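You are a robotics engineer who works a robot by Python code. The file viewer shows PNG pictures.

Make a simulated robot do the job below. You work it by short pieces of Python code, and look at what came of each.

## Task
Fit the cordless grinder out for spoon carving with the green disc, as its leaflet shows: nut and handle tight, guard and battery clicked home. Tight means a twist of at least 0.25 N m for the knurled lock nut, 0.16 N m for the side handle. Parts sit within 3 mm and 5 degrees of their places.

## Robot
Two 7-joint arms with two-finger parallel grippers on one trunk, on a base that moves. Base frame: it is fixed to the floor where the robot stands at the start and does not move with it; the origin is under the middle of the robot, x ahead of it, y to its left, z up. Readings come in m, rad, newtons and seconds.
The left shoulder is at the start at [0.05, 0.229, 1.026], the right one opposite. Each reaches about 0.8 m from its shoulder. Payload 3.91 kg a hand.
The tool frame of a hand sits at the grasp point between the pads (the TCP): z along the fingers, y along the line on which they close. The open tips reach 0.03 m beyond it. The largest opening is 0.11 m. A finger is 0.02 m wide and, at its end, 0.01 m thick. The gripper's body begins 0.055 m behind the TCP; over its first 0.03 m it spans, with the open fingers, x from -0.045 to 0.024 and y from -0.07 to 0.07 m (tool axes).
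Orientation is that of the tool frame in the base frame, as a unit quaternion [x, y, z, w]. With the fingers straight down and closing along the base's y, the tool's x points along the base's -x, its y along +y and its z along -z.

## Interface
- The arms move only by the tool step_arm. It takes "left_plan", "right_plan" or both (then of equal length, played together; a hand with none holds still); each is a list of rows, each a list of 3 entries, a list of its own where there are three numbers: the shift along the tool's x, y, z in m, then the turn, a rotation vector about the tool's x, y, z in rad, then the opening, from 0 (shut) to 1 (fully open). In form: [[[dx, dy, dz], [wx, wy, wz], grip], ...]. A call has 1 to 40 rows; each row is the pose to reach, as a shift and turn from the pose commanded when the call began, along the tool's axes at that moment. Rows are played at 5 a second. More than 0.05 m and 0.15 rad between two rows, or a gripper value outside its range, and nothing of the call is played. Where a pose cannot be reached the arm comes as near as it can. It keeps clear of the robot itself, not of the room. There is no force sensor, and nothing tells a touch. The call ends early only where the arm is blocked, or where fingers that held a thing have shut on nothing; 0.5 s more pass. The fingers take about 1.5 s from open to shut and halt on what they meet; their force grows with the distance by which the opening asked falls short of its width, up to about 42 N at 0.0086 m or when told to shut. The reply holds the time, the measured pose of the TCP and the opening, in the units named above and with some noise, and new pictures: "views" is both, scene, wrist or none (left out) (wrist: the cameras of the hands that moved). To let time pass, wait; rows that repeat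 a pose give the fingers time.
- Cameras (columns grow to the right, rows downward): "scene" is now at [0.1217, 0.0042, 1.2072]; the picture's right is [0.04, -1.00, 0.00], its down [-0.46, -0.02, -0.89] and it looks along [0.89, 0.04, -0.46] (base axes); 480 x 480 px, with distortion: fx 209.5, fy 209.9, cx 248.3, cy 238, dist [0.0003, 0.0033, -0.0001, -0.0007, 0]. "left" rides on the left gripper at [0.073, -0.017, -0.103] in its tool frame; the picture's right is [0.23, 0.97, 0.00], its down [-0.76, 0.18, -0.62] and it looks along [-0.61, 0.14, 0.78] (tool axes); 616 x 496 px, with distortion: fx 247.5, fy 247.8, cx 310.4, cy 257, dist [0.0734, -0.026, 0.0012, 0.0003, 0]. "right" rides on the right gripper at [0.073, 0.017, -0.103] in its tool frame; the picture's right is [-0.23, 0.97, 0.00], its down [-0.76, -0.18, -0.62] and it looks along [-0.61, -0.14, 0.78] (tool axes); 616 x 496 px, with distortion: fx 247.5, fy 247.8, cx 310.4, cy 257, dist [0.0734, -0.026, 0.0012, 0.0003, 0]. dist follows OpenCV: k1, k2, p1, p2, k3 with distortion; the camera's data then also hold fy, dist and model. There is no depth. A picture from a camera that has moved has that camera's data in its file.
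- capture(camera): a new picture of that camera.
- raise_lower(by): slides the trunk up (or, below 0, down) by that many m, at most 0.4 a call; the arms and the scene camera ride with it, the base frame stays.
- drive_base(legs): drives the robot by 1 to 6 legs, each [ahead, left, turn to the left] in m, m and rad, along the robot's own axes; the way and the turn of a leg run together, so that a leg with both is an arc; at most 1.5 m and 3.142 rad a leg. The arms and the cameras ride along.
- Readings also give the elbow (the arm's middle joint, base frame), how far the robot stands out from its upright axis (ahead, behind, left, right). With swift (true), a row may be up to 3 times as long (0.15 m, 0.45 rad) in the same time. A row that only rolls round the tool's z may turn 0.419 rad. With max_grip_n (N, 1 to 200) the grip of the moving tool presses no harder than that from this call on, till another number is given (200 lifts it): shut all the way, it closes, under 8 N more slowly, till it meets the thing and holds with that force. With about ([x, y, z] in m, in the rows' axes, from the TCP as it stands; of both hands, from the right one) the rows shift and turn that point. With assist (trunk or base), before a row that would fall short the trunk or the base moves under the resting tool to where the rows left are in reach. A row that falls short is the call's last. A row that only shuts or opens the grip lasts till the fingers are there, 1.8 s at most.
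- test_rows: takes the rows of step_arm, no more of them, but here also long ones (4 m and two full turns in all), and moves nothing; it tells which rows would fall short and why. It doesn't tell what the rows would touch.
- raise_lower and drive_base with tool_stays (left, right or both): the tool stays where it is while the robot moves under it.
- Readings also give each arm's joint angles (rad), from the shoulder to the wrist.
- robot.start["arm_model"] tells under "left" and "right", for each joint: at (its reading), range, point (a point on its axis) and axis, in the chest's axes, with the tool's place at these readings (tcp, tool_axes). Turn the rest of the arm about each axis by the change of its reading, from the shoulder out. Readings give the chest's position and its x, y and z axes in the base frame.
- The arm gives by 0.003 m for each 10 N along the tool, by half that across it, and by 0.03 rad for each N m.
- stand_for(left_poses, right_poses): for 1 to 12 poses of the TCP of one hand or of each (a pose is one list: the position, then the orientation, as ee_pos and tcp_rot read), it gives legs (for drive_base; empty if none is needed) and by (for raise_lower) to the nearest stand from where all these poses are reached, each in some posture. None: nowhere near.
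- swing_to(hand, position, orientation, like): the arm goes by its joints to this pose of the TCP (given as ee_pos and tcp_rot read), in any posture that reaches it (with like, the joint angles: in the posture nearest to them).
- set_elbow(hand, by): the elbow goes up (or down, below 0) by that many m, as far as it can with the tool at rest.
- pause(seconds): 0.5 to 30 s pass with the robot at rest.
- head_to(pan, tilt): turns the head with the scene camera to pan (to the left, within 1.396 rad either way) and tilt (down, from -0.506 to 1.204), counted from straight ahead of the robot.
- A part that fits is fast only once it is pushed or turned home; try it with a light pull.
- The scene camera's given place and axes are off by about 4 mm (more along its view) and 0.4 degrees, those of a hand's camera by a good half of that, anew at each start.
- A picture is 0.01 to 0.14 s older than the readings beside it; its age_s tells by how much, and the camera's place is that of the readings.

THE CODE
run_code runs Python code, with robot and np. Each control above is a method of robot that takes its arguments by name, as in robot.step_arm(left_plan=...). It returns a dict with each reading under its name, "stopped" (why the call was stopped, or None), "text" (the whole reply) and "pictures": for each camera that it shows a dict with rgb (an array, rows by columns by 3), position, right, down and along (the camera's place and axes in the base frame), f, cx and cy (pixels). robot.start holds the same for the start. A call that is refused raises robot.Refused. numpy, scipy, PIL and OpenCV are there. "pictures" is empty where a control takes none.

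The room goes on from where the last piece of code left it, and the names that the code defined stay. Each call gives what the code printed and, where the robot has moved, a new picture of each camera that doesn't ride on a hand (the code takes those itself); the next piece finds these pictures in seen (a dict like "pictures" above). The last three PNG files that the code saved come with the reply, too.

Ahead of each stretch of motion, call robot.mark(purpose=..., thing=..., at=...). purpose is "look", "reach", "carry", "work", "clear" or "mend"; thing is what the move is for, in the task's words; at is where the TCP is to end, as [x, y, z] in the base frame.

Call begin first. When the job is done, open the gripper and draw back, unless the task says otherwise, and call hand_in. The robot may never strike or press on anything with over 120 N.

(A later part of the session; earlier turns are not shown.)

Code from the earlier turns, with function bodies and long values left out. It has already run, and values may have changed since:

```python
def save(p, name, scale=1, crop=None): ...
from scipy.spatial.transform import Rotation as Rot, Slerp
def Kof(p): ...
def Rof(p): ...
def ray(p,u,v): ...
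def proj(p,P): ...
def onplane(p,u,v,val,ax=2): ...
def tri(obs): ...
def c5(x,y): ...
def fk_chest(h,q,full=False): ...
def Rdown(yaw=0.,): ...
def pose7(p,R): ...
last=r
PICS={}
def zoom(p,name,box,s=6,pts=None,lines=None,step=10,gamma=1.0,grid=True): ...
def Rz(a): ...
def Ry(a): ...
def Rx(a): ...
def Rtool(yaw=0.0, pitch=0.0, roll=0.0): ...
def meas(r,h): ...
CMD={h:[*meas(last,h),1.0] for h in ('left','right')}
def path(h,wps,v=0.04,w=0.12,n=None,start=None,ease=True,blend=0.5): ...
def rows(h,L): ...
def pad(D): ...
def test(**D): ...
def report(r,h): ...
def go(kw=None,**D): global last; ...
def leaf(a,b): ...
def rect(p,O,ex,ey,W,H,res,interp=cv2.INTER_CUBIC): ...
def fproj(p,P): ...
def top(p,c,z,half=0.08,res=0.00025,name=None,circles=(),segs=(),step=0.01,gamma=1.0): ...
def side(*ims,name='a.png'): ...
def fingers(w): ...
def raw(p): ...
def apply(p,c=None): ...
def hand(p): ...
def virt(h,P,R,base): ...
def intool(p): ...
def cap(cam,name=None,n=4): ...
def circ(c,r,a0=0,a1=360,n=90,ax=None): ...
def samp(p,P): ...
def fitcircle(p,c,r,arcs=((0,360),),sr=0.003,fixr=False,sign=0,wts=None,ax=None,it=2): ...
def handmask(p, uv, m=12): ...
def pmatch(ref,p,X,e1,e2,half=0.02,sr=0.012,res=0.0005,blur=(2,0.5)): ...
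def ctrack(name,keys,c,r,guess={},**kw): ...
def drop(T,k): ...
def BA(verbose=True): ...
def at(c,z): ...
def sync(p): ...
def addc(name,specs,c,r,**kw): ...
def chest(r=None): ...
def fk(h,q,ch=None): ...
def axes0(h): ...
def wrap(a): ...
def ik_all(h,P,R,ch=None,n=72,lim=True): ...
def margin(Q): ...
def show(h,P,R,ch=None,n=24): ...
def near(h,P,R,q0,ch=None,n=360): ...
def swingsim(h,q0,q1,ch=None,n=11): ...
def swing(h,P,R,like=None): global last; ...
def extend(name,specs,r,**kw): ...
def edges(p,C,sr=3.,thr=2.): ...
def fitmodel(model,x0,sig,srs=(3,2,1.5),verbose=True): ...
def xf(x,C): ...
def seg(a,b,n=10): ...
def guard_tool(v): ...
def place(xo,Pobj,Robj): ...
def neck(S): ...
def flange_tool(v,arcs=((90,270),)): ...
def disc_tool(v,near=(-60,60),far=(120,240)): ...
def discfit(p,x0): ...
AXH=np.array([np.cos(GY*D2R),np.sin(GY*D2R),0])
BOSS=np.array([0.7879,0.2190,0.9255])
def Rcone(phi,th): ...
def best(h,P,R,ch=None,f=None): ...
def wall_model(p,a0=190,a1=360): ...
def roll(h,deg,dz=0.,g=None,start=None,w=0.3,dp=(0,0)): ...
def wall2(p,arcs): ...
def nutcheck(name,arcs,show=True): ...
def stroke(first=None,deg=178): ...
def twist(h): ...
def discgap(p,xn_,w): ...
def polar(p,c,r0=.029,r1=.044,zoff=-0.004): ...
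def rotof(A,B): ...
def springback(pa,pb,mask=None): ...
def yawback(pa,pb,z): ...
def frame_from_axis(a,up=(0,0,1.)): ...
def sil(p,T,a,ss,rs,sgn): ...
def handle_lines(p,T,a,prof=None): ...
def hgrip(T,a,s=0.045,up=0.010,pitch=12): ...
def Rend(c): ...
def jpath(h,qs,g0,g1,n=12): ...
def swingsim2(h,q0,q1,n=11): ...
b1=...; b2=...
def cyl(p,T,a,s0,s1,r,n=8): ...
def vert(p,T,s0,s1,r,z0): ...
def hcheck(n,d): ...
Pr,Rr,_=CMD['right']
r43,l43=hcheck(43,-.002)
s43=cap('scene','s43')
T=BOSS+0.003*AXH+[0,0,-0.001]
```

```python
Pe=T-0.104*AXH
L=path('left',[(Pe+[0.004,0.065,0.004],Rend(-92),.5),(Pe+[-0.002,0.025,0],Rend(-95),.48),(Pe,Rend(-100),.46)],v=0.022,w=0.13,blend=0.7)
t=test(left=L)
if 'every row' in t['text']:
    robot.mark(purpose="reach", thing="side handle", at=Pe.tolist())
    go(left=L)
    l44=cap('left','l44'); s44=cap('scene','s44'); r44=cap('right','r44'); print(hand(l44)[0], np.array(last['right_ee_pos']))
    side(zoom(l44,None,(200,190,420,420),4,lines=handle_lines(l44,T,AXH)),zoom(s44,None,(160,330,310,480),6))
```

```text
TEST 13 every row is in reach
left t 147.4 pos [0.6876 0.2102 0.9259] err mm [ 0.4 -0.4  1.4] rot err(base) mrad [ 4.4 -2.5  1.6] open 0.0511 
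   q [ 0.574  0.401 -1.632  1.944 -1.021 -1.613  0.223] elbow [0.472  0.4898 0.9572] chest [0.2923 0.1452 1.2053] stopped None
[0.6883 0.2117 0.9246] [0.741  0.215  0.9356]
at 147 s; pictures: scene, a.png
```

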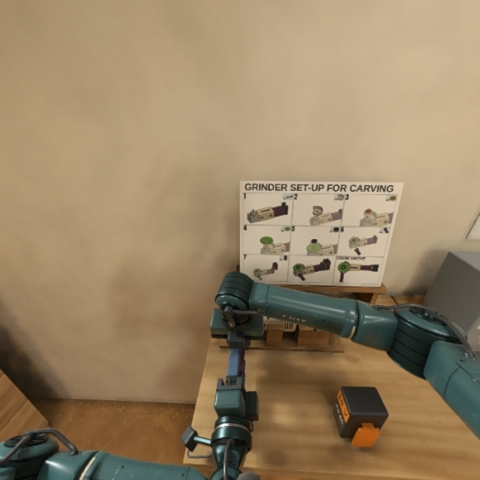

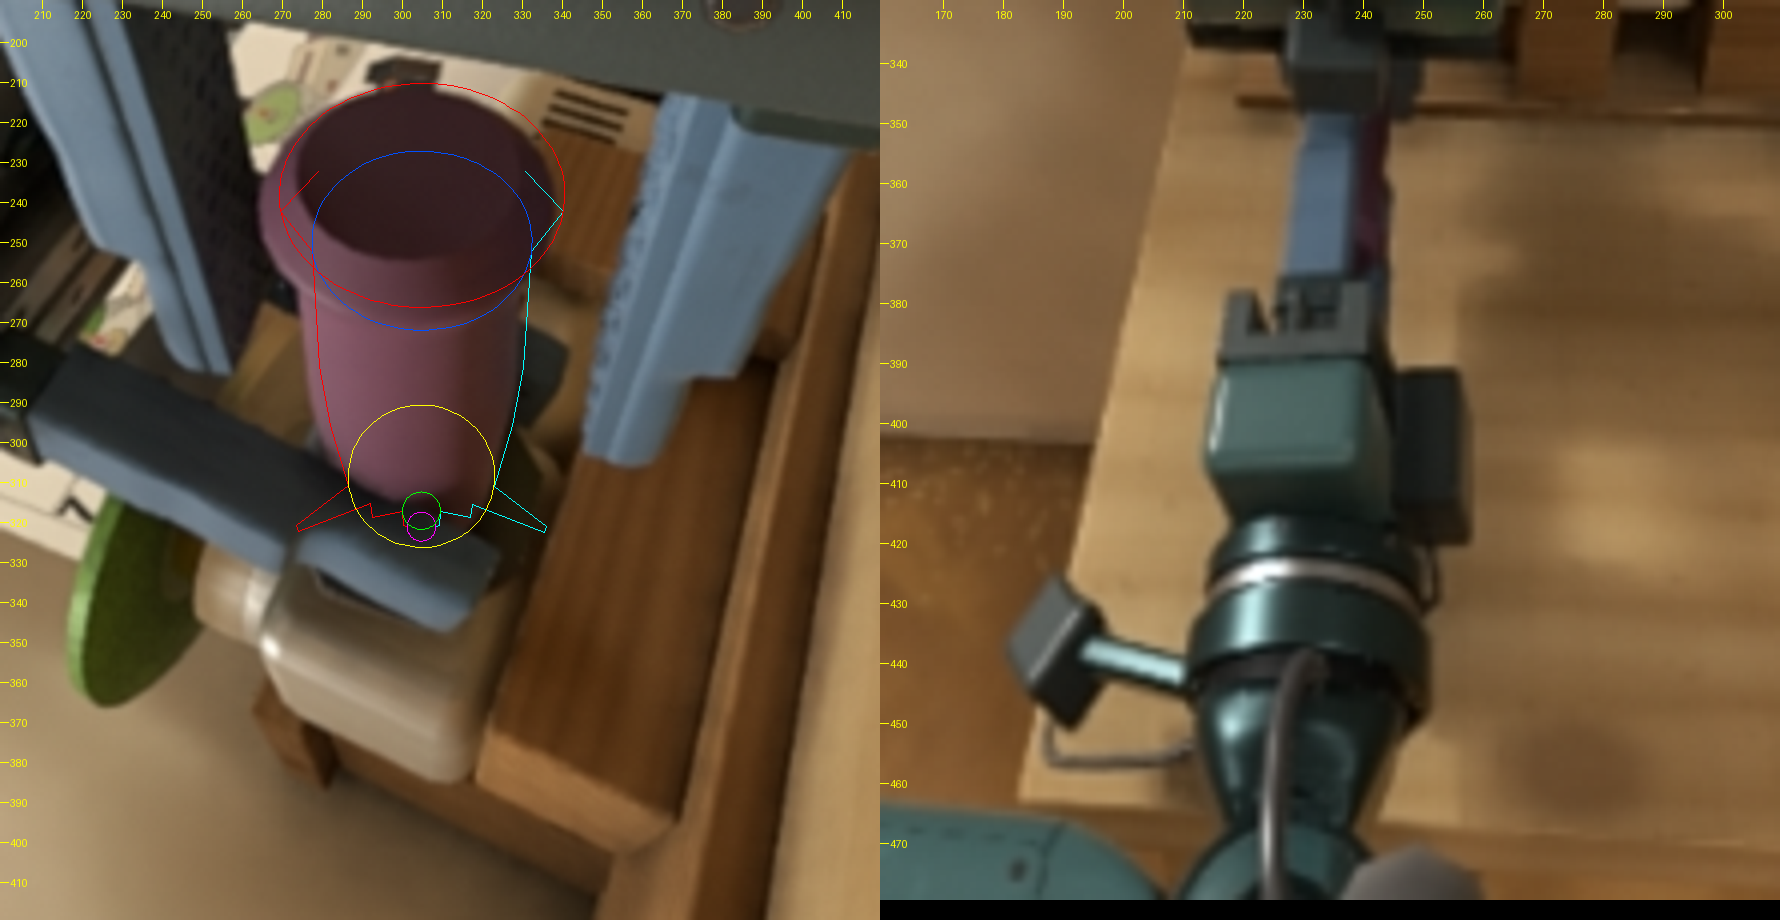

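```python
def hend(v,side_=True):
    # x: flare centre (3), axis slopes (2), flare r, end-face r, end-face offset, grip r
    def m(x):
        a=np.array([x[3],x[4],1.]); a/=np.linalg.norm(a); Tt=x[:3]+0.114*a
        out=[(v,circ(x[:3],x[5],55,110,15)),(v,circ(x[:3]-a*x[7],x[6],-80,100,30)),(v,circ(x[:3]-a*x[7],x[6],140,190,12))]
        if side_: out+=[(v,circ(x[:3],x[5],235,280,15))]+cyl(v,Tt,a,.060,.076,x[8],8)
        return out
    return m
v=intool(l44)
xh=fitmodel(hend(v),[0,.0018,-.010,0,0,.017,.0125,.005,.0155],[.003,.003,.0001,.0001,.02,.001,.001,.001,.001],srs=(4,3,2,1.5))
zoom(v,'a.png',(245,195,365,325),8,lines=[c for _,c in hend(v)(xh)],gamma=.7)
```

```text
fit [ 0.0003  0.0012 -0.01   -0.     -0.0066  0.0177  0.0129  0.0054  0.0159] 
  res [(15, 0.19, 0.19), (30, -0.05, 0.1), (11, 0.04, 0.07), (15, -0.09, 0.09), (8, 0.01, 0.1), (8, -0.06, 0.25)]
at 147 s; pictures: a.png
```

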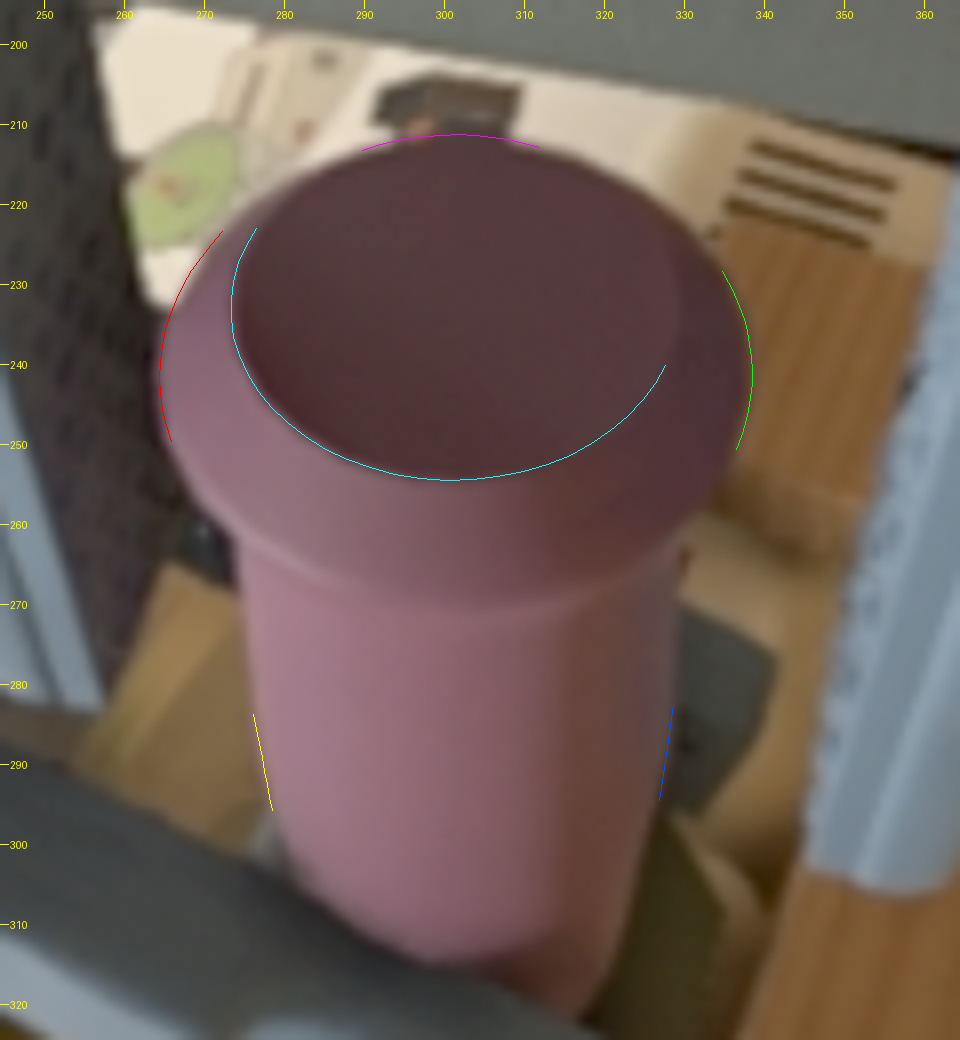

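```python
P0,R0,_=CMD['left']; Pc=P0+R0@[0.0007,0.0011,0]
go(dict(max_grip_n=25),left=[(Pc,R0,.40),(Pc,R0,0.0)])
print(np.array(last['right_ee_pos']))
l45=cap('left','l45')
if 0.024<last['left_opening']<0.038:
    Pr,Rr,_=CMD['right']
    LR=[(Pr-0.0015*AXH,Rr,0.0),(Pr-0.0015*AXH,Rr,0.42)]
    LR+=path('right',[(Pr+[-0.002,0,0.06],Rr,0.45)],start=LR[-1],n=3)
    LL=[(Pc+0.002*AXH,R0,0.0)]
    robot.mark(purpose="clear", thing="side handle", at=LR[-1][0].tolist())
    go(right=LR,left=LL)
l46=cap('left','l46'); r46=cap('right','r46')
side(zoom(l46,None,(200,190,420,420),4),zoom(r46,None,(220,190,420,400),4.4))
```

```text
left t 148.4 pos [0.6873 0.2124 0.9264] err mm [0.1 0.9 0.9] rot err(base) mrad [ 0.2 -2.5  3.7] open 0.0343 
   q [ 0.572  0.407 -1.63   1.95  -1.021 -1.611  0.227] elbow [0.4761 0.4925 0.9577] chest [0.2923 0.1452 1.2053] stopped None
[0.7411 0.215  0.9356]
right t 150.2 pos [0.7384 0.2145 0.9968] err mm [-1.6 -0.9  0. ] rot err(base) mrad [-0.4  0.9 -2.5] open 0.0492 
   q [ 1.316  0.148 -1.351  1.632 -2.023  1.728  1.393] elbow [ 0.6571 -0.0818  1.1288] chest [0.2918 0.1453 1.2053] stopped None
left t 150.2 pos [0.6873 0.2125 0.9263] err mm [-1.9  0.8  0.8] rot err(base) mrad [ 0.2 -2.5  3.7] open 0.0343 
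   q [ 0.572  0.407 -1.63   1.95  -1.021 -1.609  0.229] elbow [0.4694 0.4932 0.9586] chest [0.2918 0.1453 1.2053] stopped None
at 150 s; pictures: scene, a.png
```

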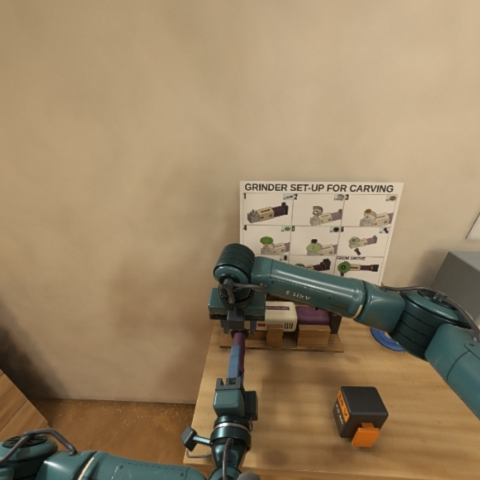

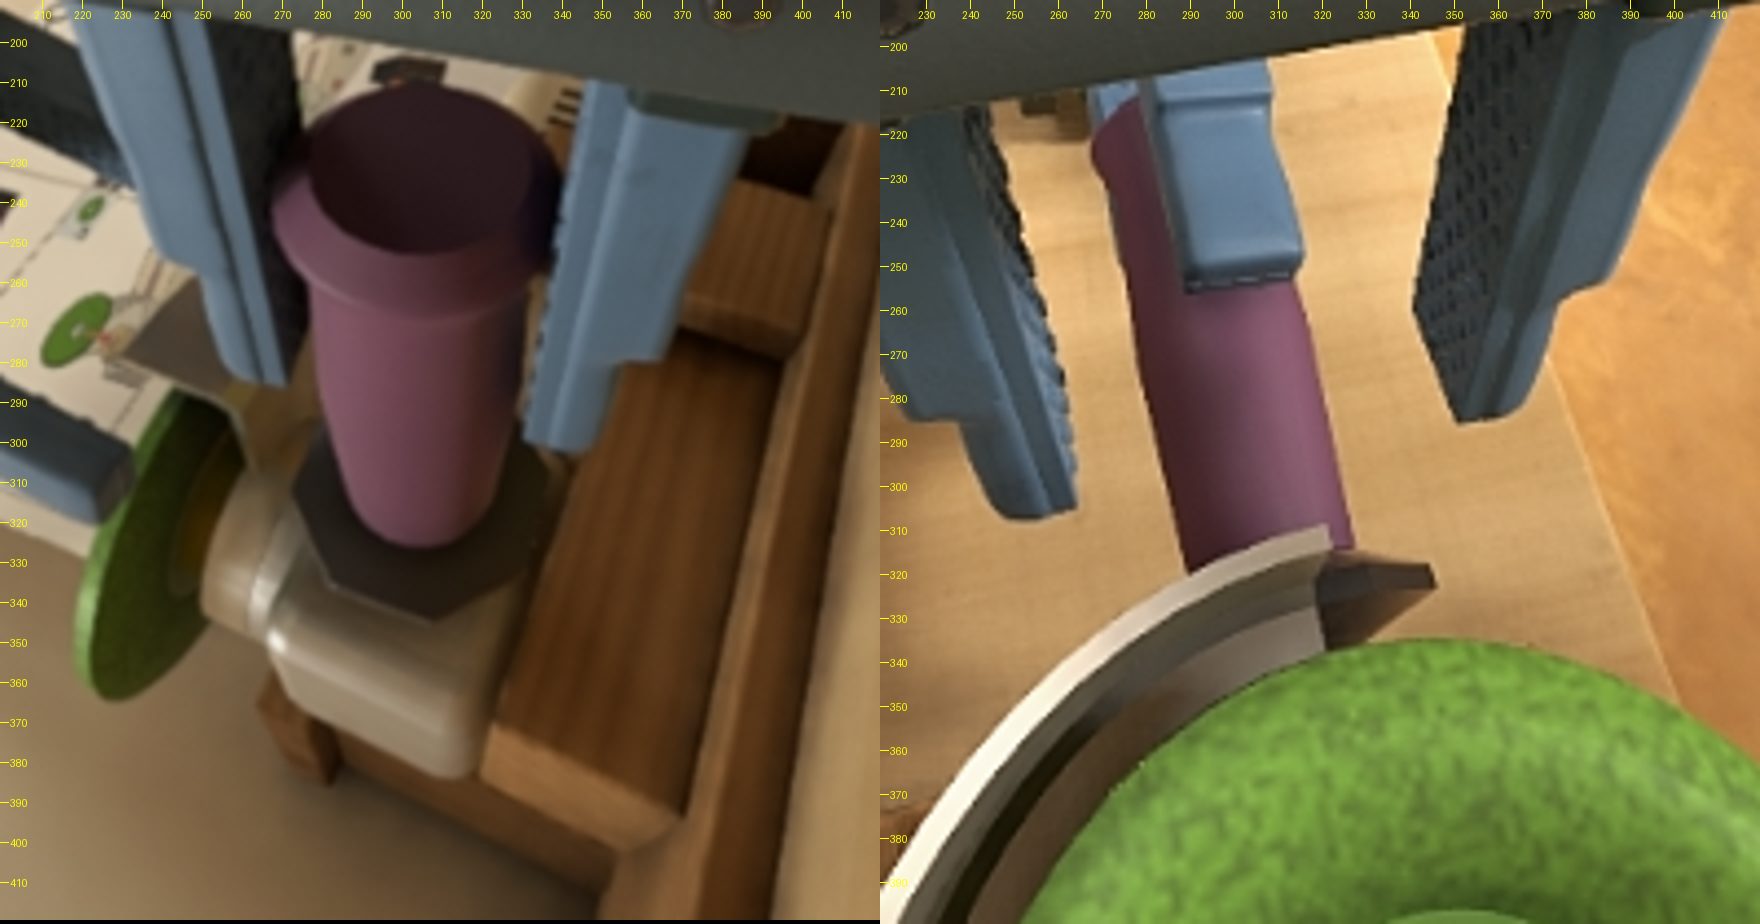

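```python
Pr,Rr,_=CMD['right']; P0,R0,_=CMD['left']
RW=(np.array([0.695,-0.035,1.035]),Rtool(9.8))
LR=path('right',[(Pr+[-0.004,-0.02,0.035],Rtool(8,10,180),.5),(np.array([0.725,0.08,1.04]),Rtool(-140,-3),.6),(np.array([0.71,0.0,1.04]),Rtool(-70),.75),(*RW,.85)],v=0.035,w=0.14,blend=1.5)
LL=[(P0,R0,0.)]*12+roll('left',172,dz=0.0006)
t=test(right=LR,left=LL)
if 'every row' in t['text']:
    robot.mark(purpose="work", thing="side handle", at=(P0+0.004*AXH).tolist())
    go(right=LR,left=LL); print(last['text'].split('\n')[11], 'twist',twist('left'))
    l47=cap('left','l47'); r47=cap('right','r47')
    u,w_=proj(r47,BOSS)[0]
    side(zoom(l47,None,(200,190,420,420),4),zoom(r47,None,(u-45,w_-35,u+45,w_+55),10,gamma=.7))
```

```text
TEST 26 right hand would fall short: row 25, 26 (row 25: joint 3, 7 at its end (1 is at the shoulder); short by 0.001 m and 1.169 rad; another posture of the arm reaches the last pose; with assist the robot looks for a place from which the rows are in reach)
at 150 s; pictures: scene
```

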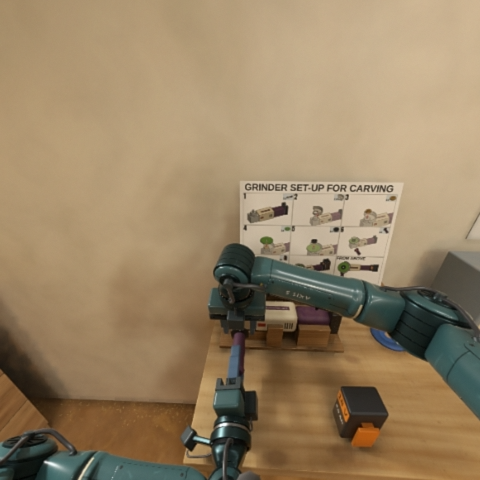

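```python
def rows(h,L):
    P0,R0,_=CMD[h]; out=[]; prev=np.zeros(3)
    for P,R,g in L:
        w=Rot.from_matrix(R0.T@R).as_rotvec(); n=np.linalg.norm(w)
        if n>1.5:
            w2=w*(1-2*np.pi/n)
            if np.linalg.norm(w2-prev)<np.linalg.norm(w-prev): w=w2
        prev=w; out.append([[float(x) for x in R0.T@(P-P0)],[float(x) for x in w],float(np.clip(g,0,1))])
    return out
t=test(right=LR,left=LL)
if 'every row' in t['text']:
    robot.mark(purpose="work", thing="side handle", at=(P0+0.004*AXH).tolist())
    go(right=LR,left=LL); print(last['text'].split('\n')[11], 'twist',twist('left'))
    l47=cap('left','l47'); r47=cap('right','r47')
    u,w_=proj(r47,BOSS)[0]
    side(zoom(l47,None,(200,190,420,420),4),zoom(r47,None,(u-45,w_-35,u+45,w_+55),10,gamma=.7))
```

```text
TEST 26 every row is in reach
right t 155.8 pos [ 0.6952 -0.035   1.0346] err mm [ 0.2  0.  -0.4] rot err(base) mrad [1.8 2.2 1.2] open 0.0935 
   q [ 1.367  0.948 -1.265  2.1   -1.6    1.747 -2.103] elbow [ 0.5714 -0.3035  1.1694] chest [0.2919 0.1454 1.2056] stopped None
left t 155.8 pos [0.6893 0.214  0.9257] err mm [-0.5  2.3  0.2] rot err(base) mrad [ 6.9  0.6 -4. ] open 0.0343 
   q [ 0.843  0.361 -1.913  1.95  -0.826 -1.808 -2.616] elbow [0.5348 0.487  1.0019] chest [0.2919 0.1454 1.2056] stopped None
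left joints allow a turn about the tool's z of: [0.524, -5.934] twist 6.886644907543905
at 156 s; pictures: scene, a.png
```

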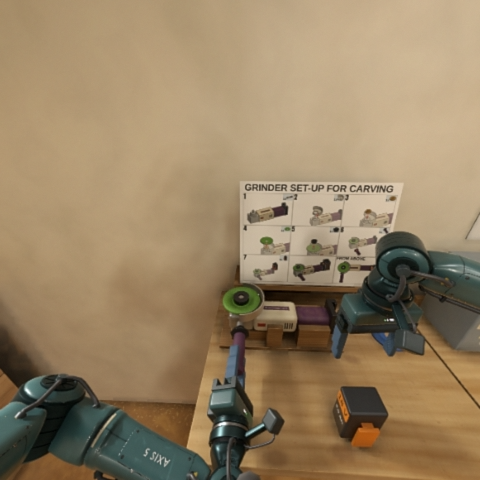

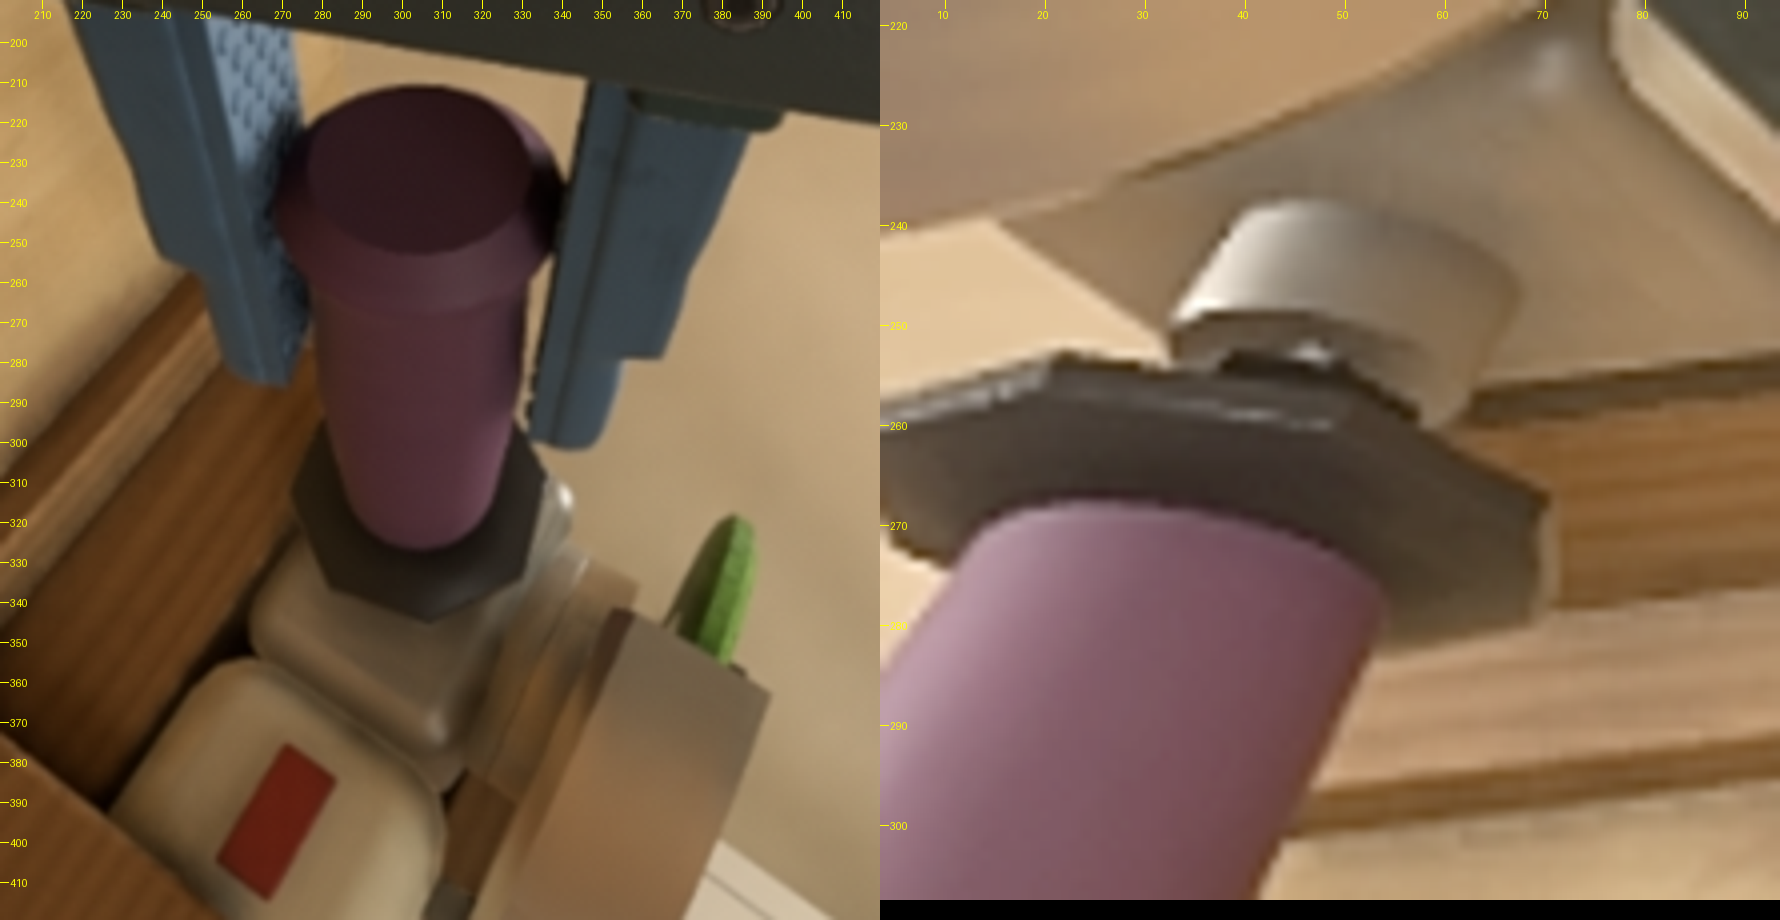

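```python
def hadv(r):
    """axial place of the handle against the boss, from the right hand's camera (mm, 0 = as first set in)"""
    o=lambda x:x[0]*AXH+x[1]*b1
    xb=fitmodel(lambda x:[(r,circ(BOSS+o(x),.011,20,130,20,ax=(b1,b2))),(r,circ(BOSS+.012*AXH+o(x),.011,40,120,12,ax=(b1,b2)))]+cyl(r,BOSS+o(x),AXH,-.010,-.002,.011),[0,0],[.003,.003],srs=(2,1.5,1),verbose=False)
    xg=fitmodel(lambda x:[(r,circ(T-.028*AXH+o(x),.0139,50,205,30,ax=(b1,b2)))]+cyl(r,T+o(x),AXH,.030,.036,.0141),[hadv.x,0],[.003,.003],srs=(3,2,1.5,1),verbose=False); hadv.x=xg[0]
    return round(1000*(xg[0]-xb[0]),2),np.round(xb*1000,2),np.round(xg*1000,2)
hadv.x=0.
print(hadv(r47))
P0,R0,_=CMD['left']
go(left=path('left',[(P0-0.005*AXH,R0)],n=2))
r48=cap('right','r48'); print(hadv(r48))
def hshow(r,l):
    u,w_=proj(r,BOSS)[0]; side(zoom(l,None,(200,190,420,420),4),zoom(r,None,(u-45,w_-35,u+45,w_+55),10,gamma=.7))
hshow(r48,cap('left'))
```

```text
(np.float64(1.14), array([-0.84,  1.49]), array([0.3 , 2.75]))
left t 156.6 pos [0.6879 0.2124 0.9269] err mm [3.1 1.1 1.4] rot err(base) mrad [ 6.5  0.9 -2. ] open 0.0343 
   q [ 0.841  0.36  -1.913  1.951 -0.829 -1.813 -2.618] elbow [0.5338 0.4861 1.0044] chest [0.2937 0.1446 1.2044] stopped None
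(np.float64(1.14), array([-0.85, -0.4 ]), array([0.29, 4.06]))
at 157 s; pictures: scene, a.png
```

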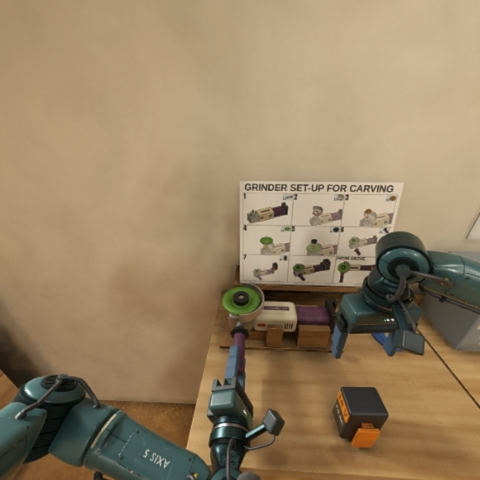

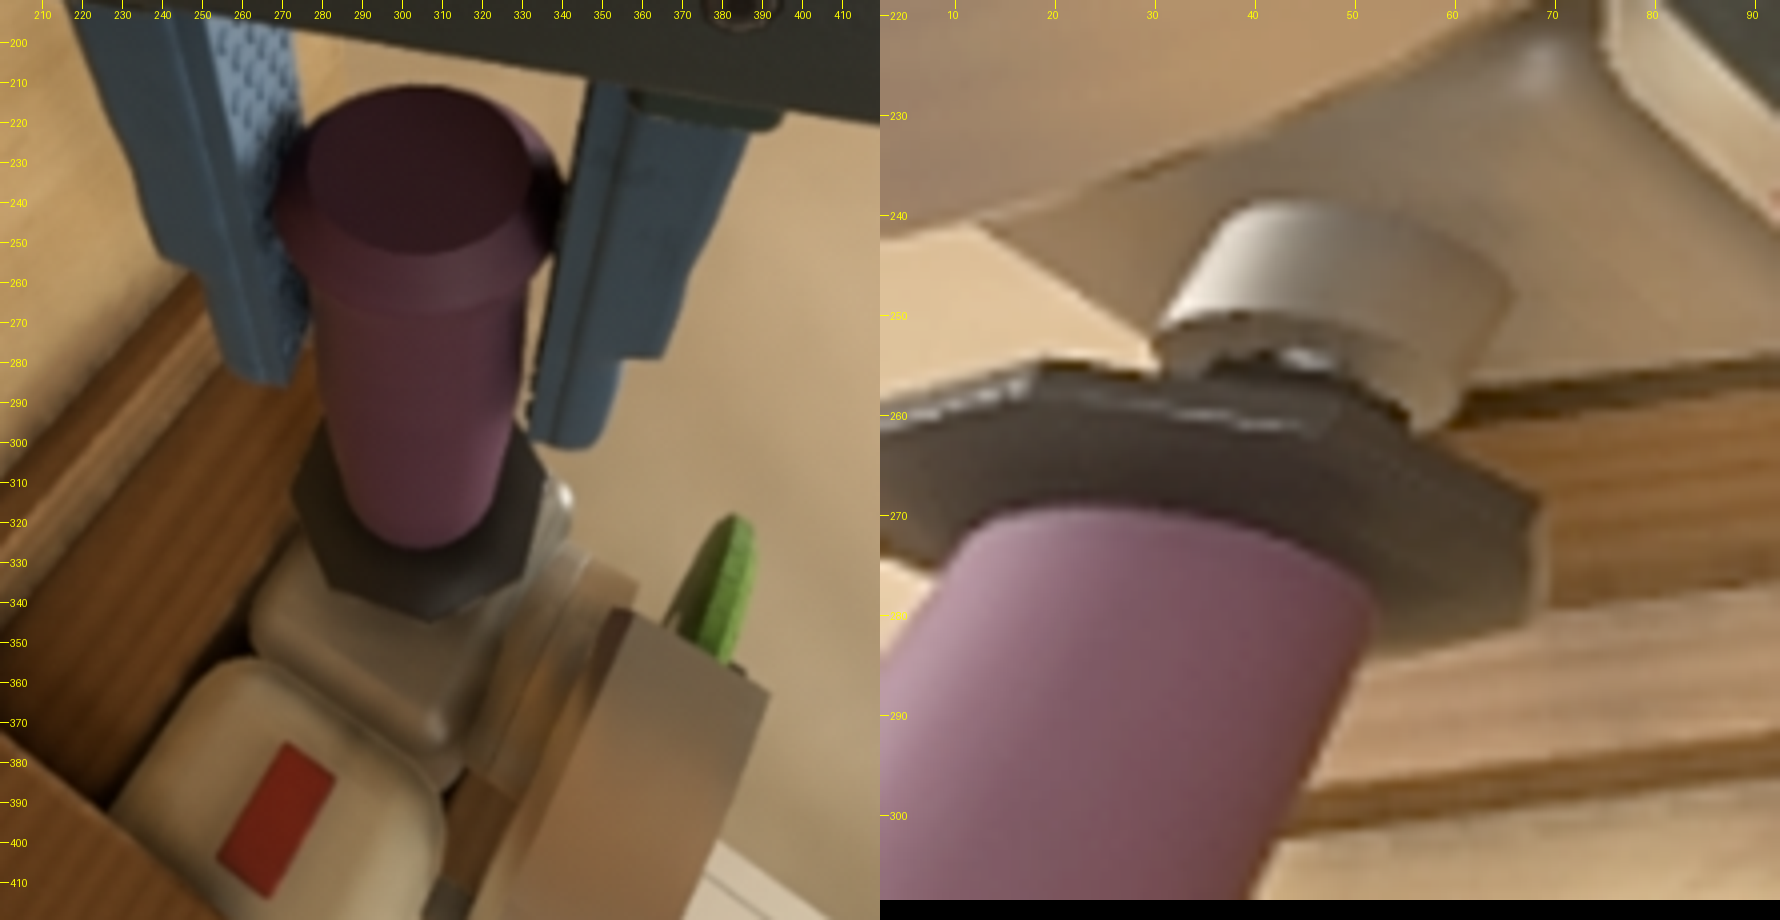

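```python
r=cap('right','rh0'); l=cap('left','lh0'); print(hadv(r)); hshow(r,l)
```

```text
(np.float64(1.37), array([-1.07,  0.14]), array([0.3 , 4.05]))
at 157 s; pictures: a.png
```

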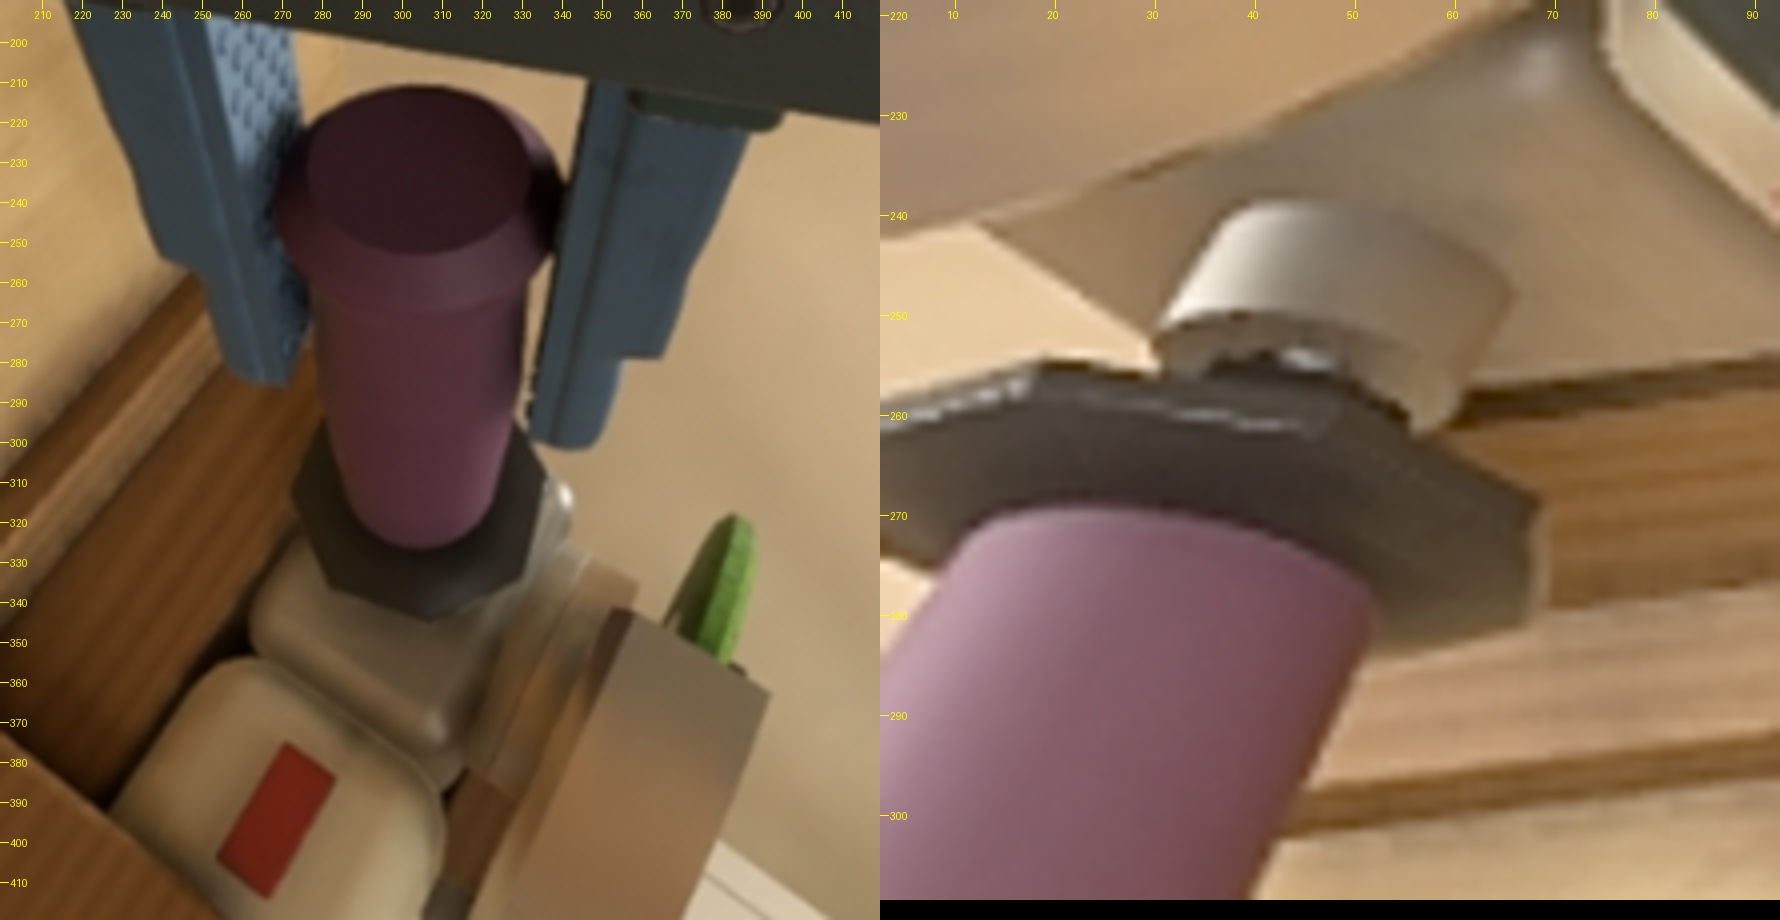

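```python
Pn=CMD['left'][0]+0.003*AXH; Rn=CMD['left'][1]
robot.mark(purpose='work',thing='side handle',at=[float(x) for x in Pn+0.004*AXH])
L=[(Pn,Rn,0.),(Pn,Rn,0.44)]
L+=roll('left',-172,start=L[-1])
t=test(left=L+[(L[-1][0],L[-1][1],0.)]+roll('left',195,0.0007,0.,start=L[-1]))
if 'every row' in t['text']:
    go(dict(max_grip_n=25),left=L)
    r=cap('right','rh1'); l=cap('left','lh1'); print(hadv(r)); hshow(r,l)
```

```text
TEST 28 every row is in reach
left t 160.1 pos [0.6882 0.2113 0.9257] err mm [ 0.4 -0.3  0.2] rot err(base) mrad [-4.8 -3.9  0.8] open 0.0491 
   q [ 0.389  0.4   -1.438  1.944 -1.131 -1.454  0.155] elbow [0.4338 0.4897 0.9355] chest [0.2934 0.1443 1.205 ] stopped None
(np.float64(1.18), array([-1.56,  2.23]), array([-0.39,  3.45]))
at 160 s; pictures: scene, a.png
```

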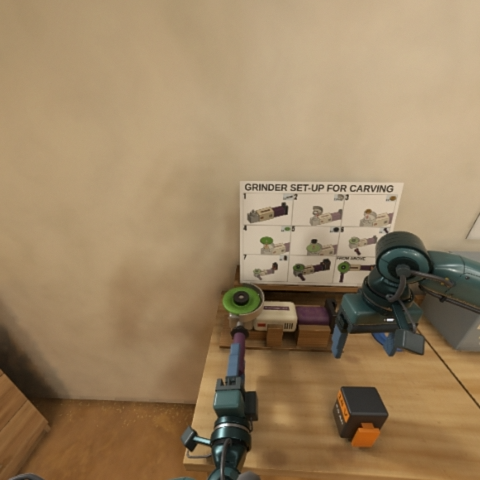

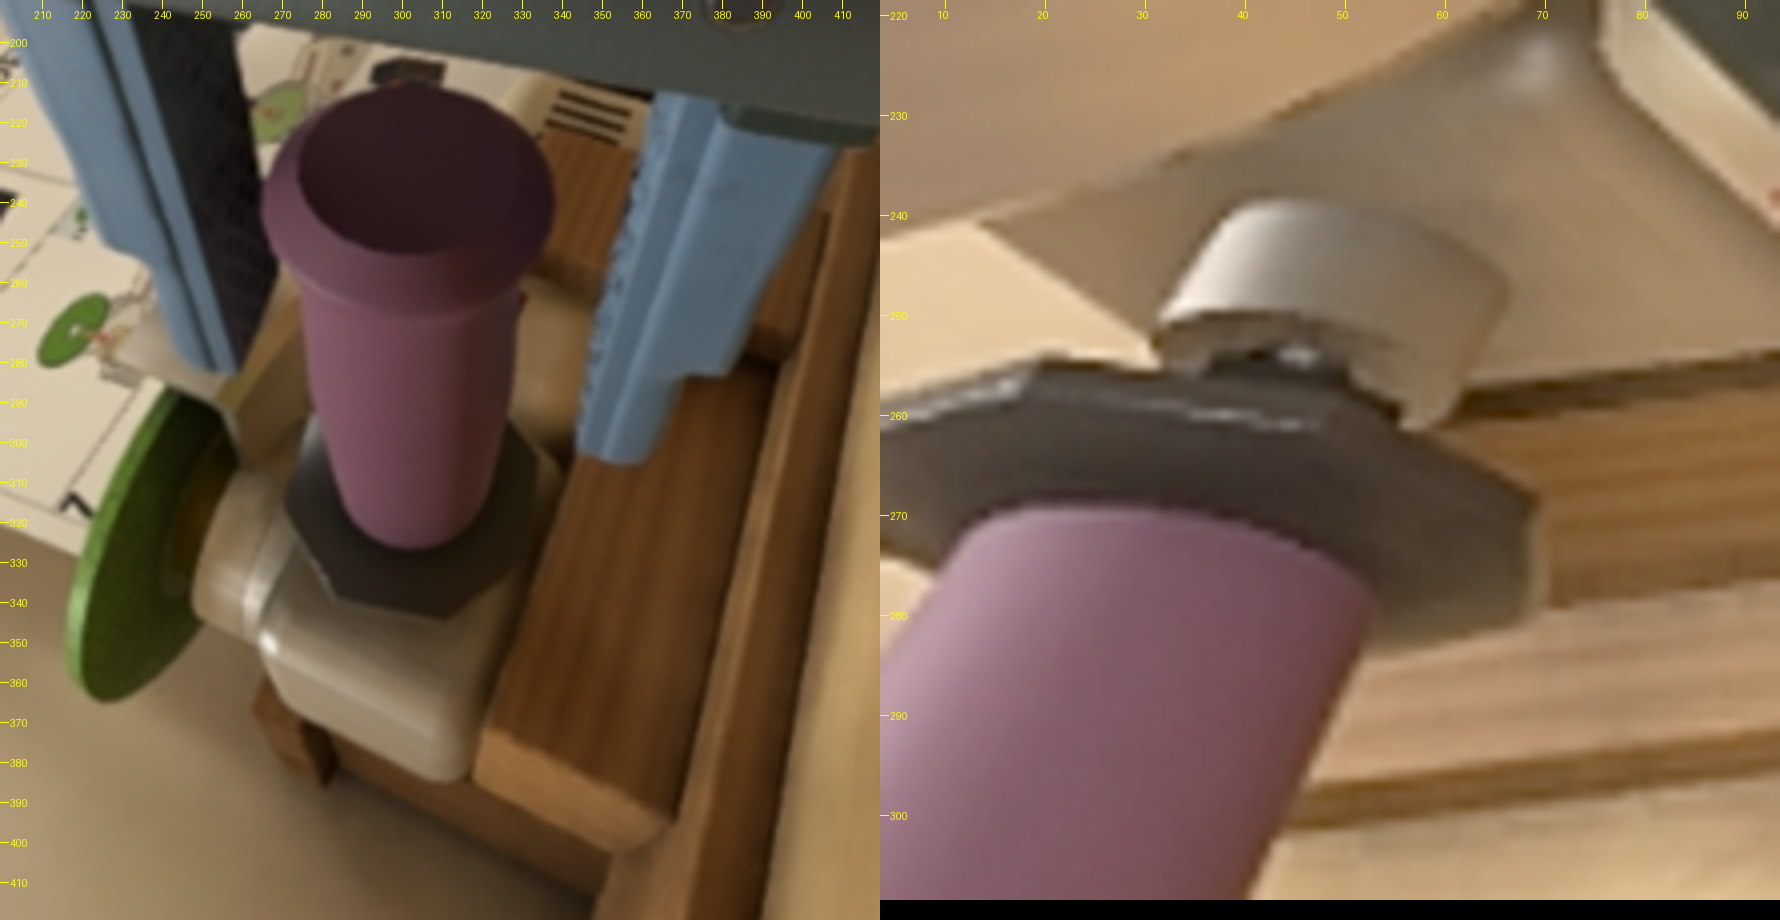

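```python
def stroke(deg=195,back=True,dz=0.0007,n=25):
    P,R,g=CMD['left']; L=[]
    if back:
        L=[(P,R,0.44)]; L+=roll('left',-back,start=L[-1]); P,R,g=L[-1]
    L+=[(P,R,0.)]; L+=roll('left',deg,dz,0.,start=L[-1])
    t=test(left=L)
    if 'every row' in t['text']:
        go(dict(max_grip_n=n),left=L)
        r=cap('right'); l=cap('left'); print('twist',twist('left'),hadv(r)); hshow(r,l); HS.append((r,l))
HS=[]
stroke(195,back=0)
```

```text
TEST 14 every row is in reach
left t 163.9 pos [0.6883 0.2122 0.9251] err mm [-0.2  0.6 -0.4] rot err(base) mrad [ 2.9 -1.5  1.1] open 0.0342 
   q [ 0.909  0.332 -1.984  1.946 -0.768 -1.866 -2.967] elbow [0.5492 0.4776 1.0152] chest [0.293  0.1445 1.2053] stopped None
twist 2.7788465146692367 (np.float64(1.61), array([-2.91,  1.21]), array([-1.3 ,  2.37]))
at 164 s; pictures: scene, a.png
```

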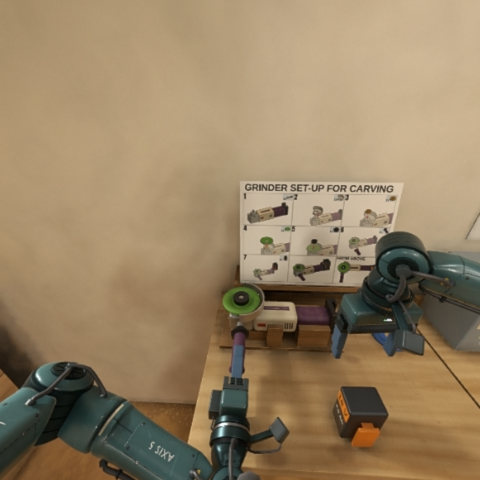

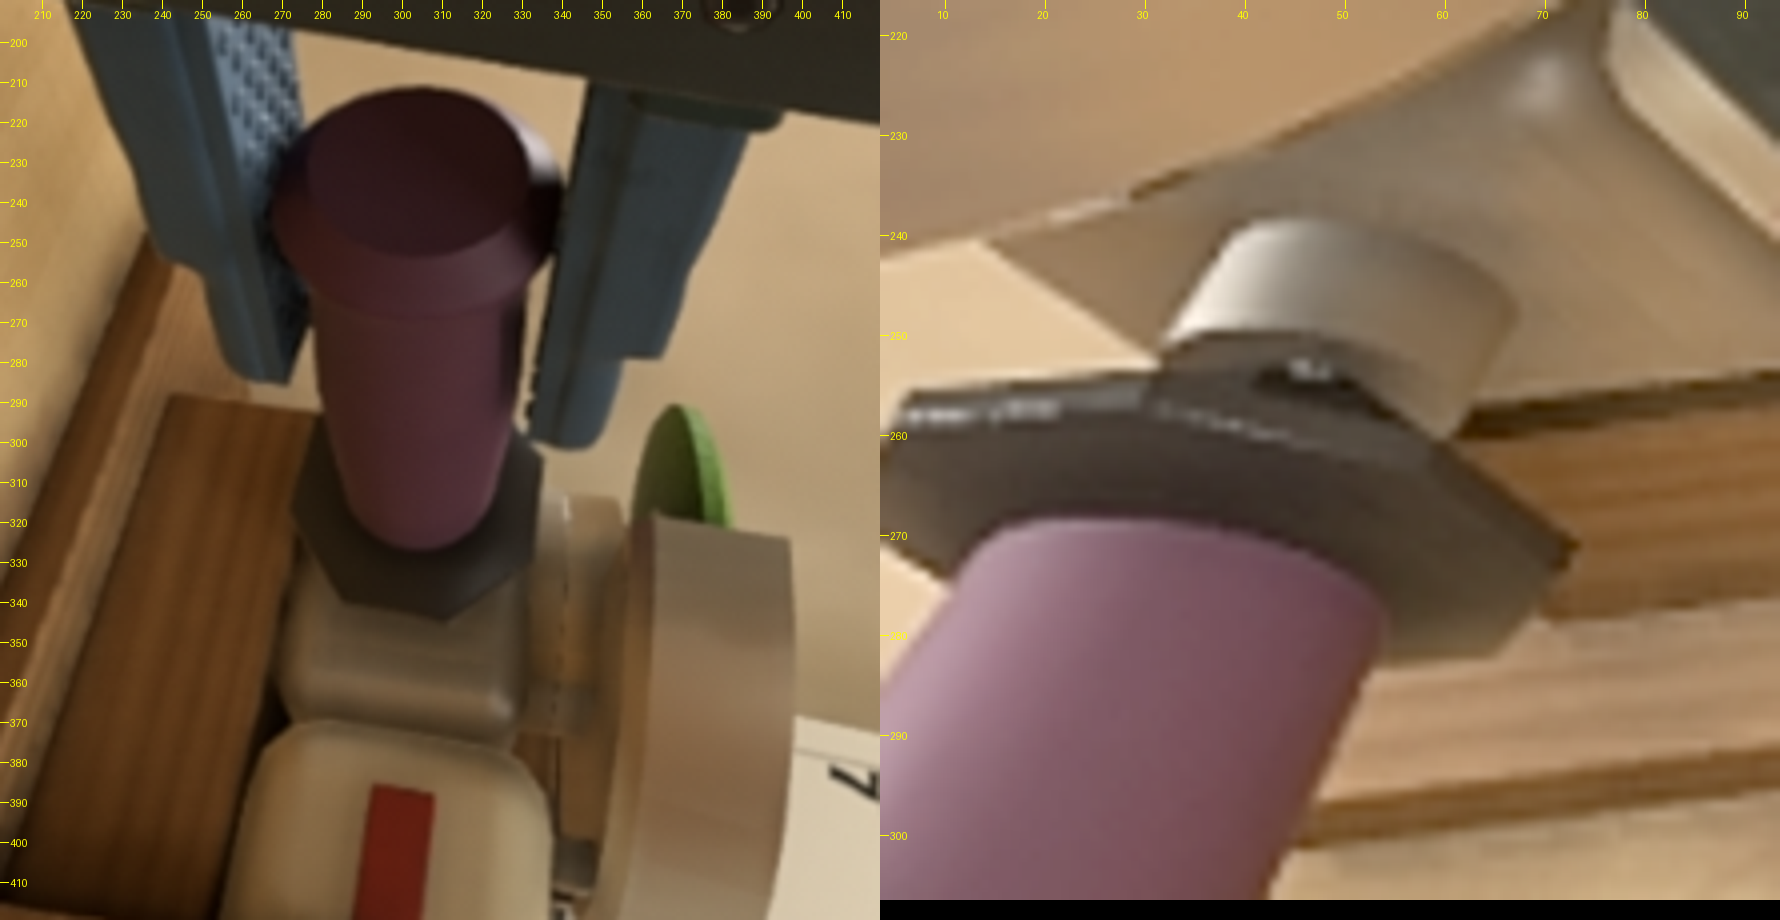

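```python
stroke(195,back=195)
```

```text
TEST 28 every row is in reach
left t 171.1 pos [0.6911 0.2132 0.925 ] err mm [ 1.9  1.5 -0.5] rot err(base) mrad [ 4.  -4.6  4. ] open 0.0342 
   q [ 0.904  0.333 -1.974  1.943 -0.771 -1.862 -2.972] elbow [0.5489 0.4806 1.0134] chest [0.2935 0.1443 1.2045] stopped None
twist 3.6018140084133363 (np.float64(0.73), array([-1.5 ,  1.75]), array([-0.77,  2.95]))
at 171 s; pictures: scene, a.png
```

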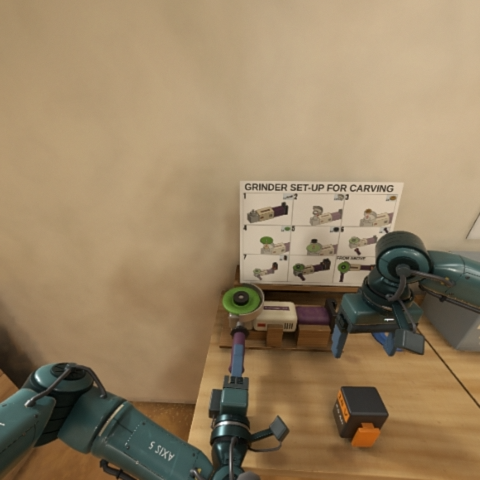

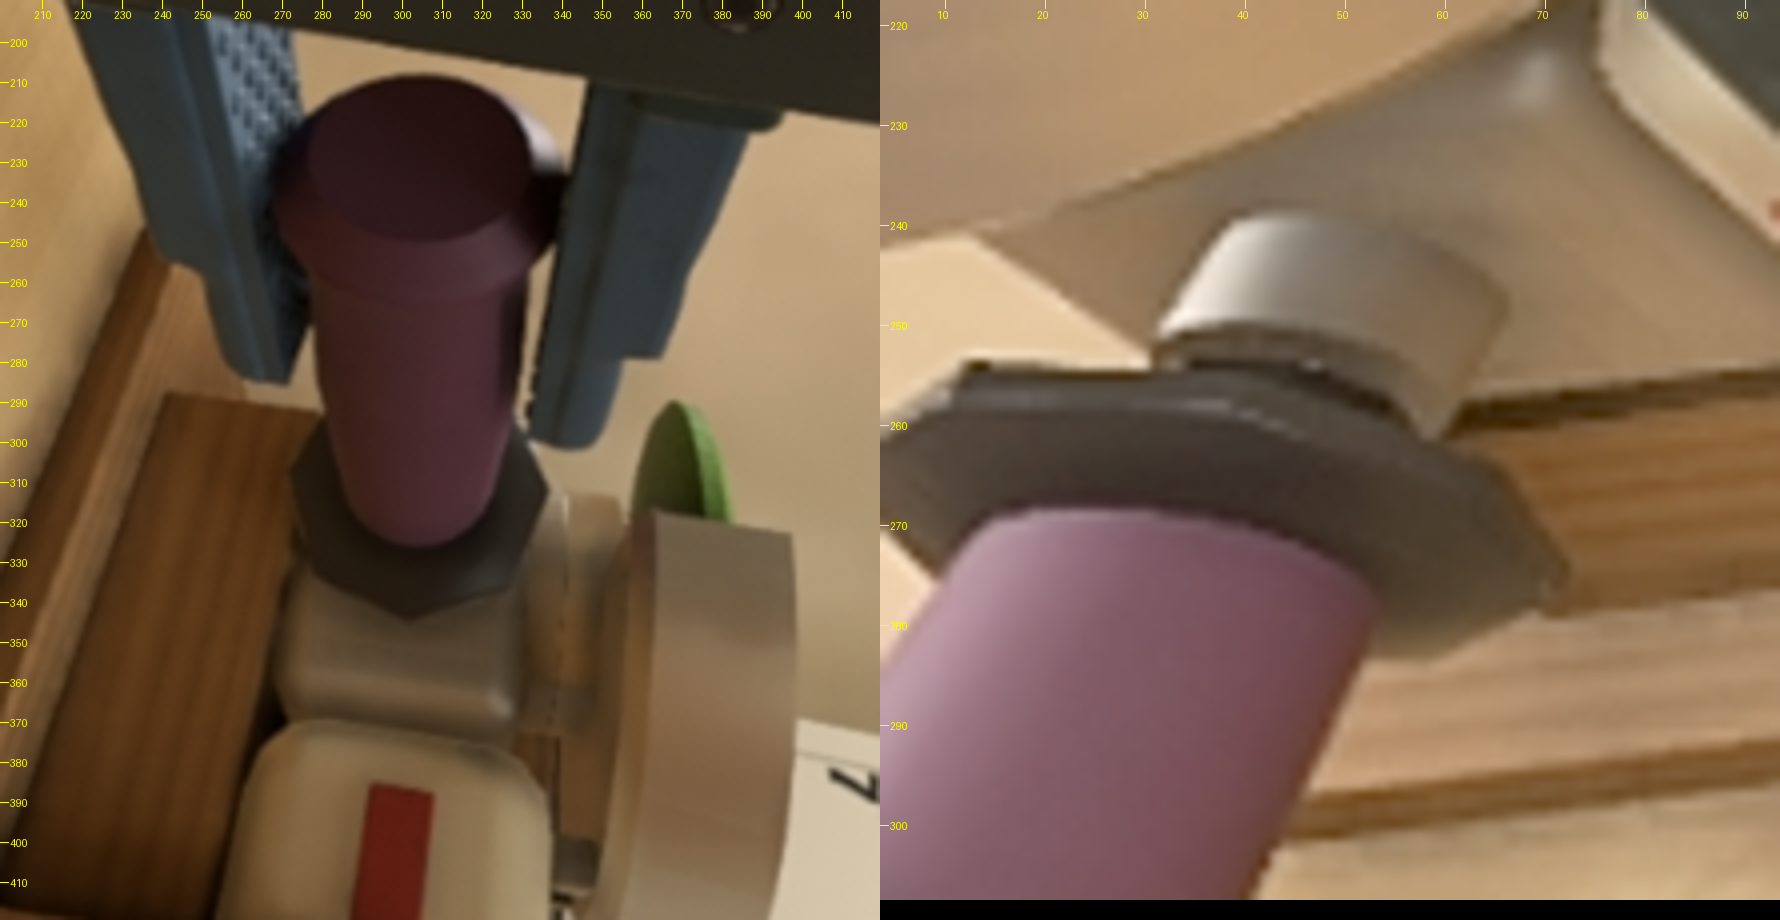

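```python
import cv2
rr=[PICS['rh0'],PICS['rh1'],HS[0][0],HS[1][0]]
side(*[zoom(p,None,(0,200,110,380),4,gamma=.7) for p in rr])
print([k for k in PICS.keys()][-20:])
```

```text
['r41', 'l41', 'r42', 'l42', 'r43', 'l43', 's43', 'l44', 's44', 'r44', 'l45', 'l46', 'r46', 'l47', 'r47', 'r48', 'rh0', 'lh0', 'rh1', 'lh1']
at 171 s; pictures: a.png
```

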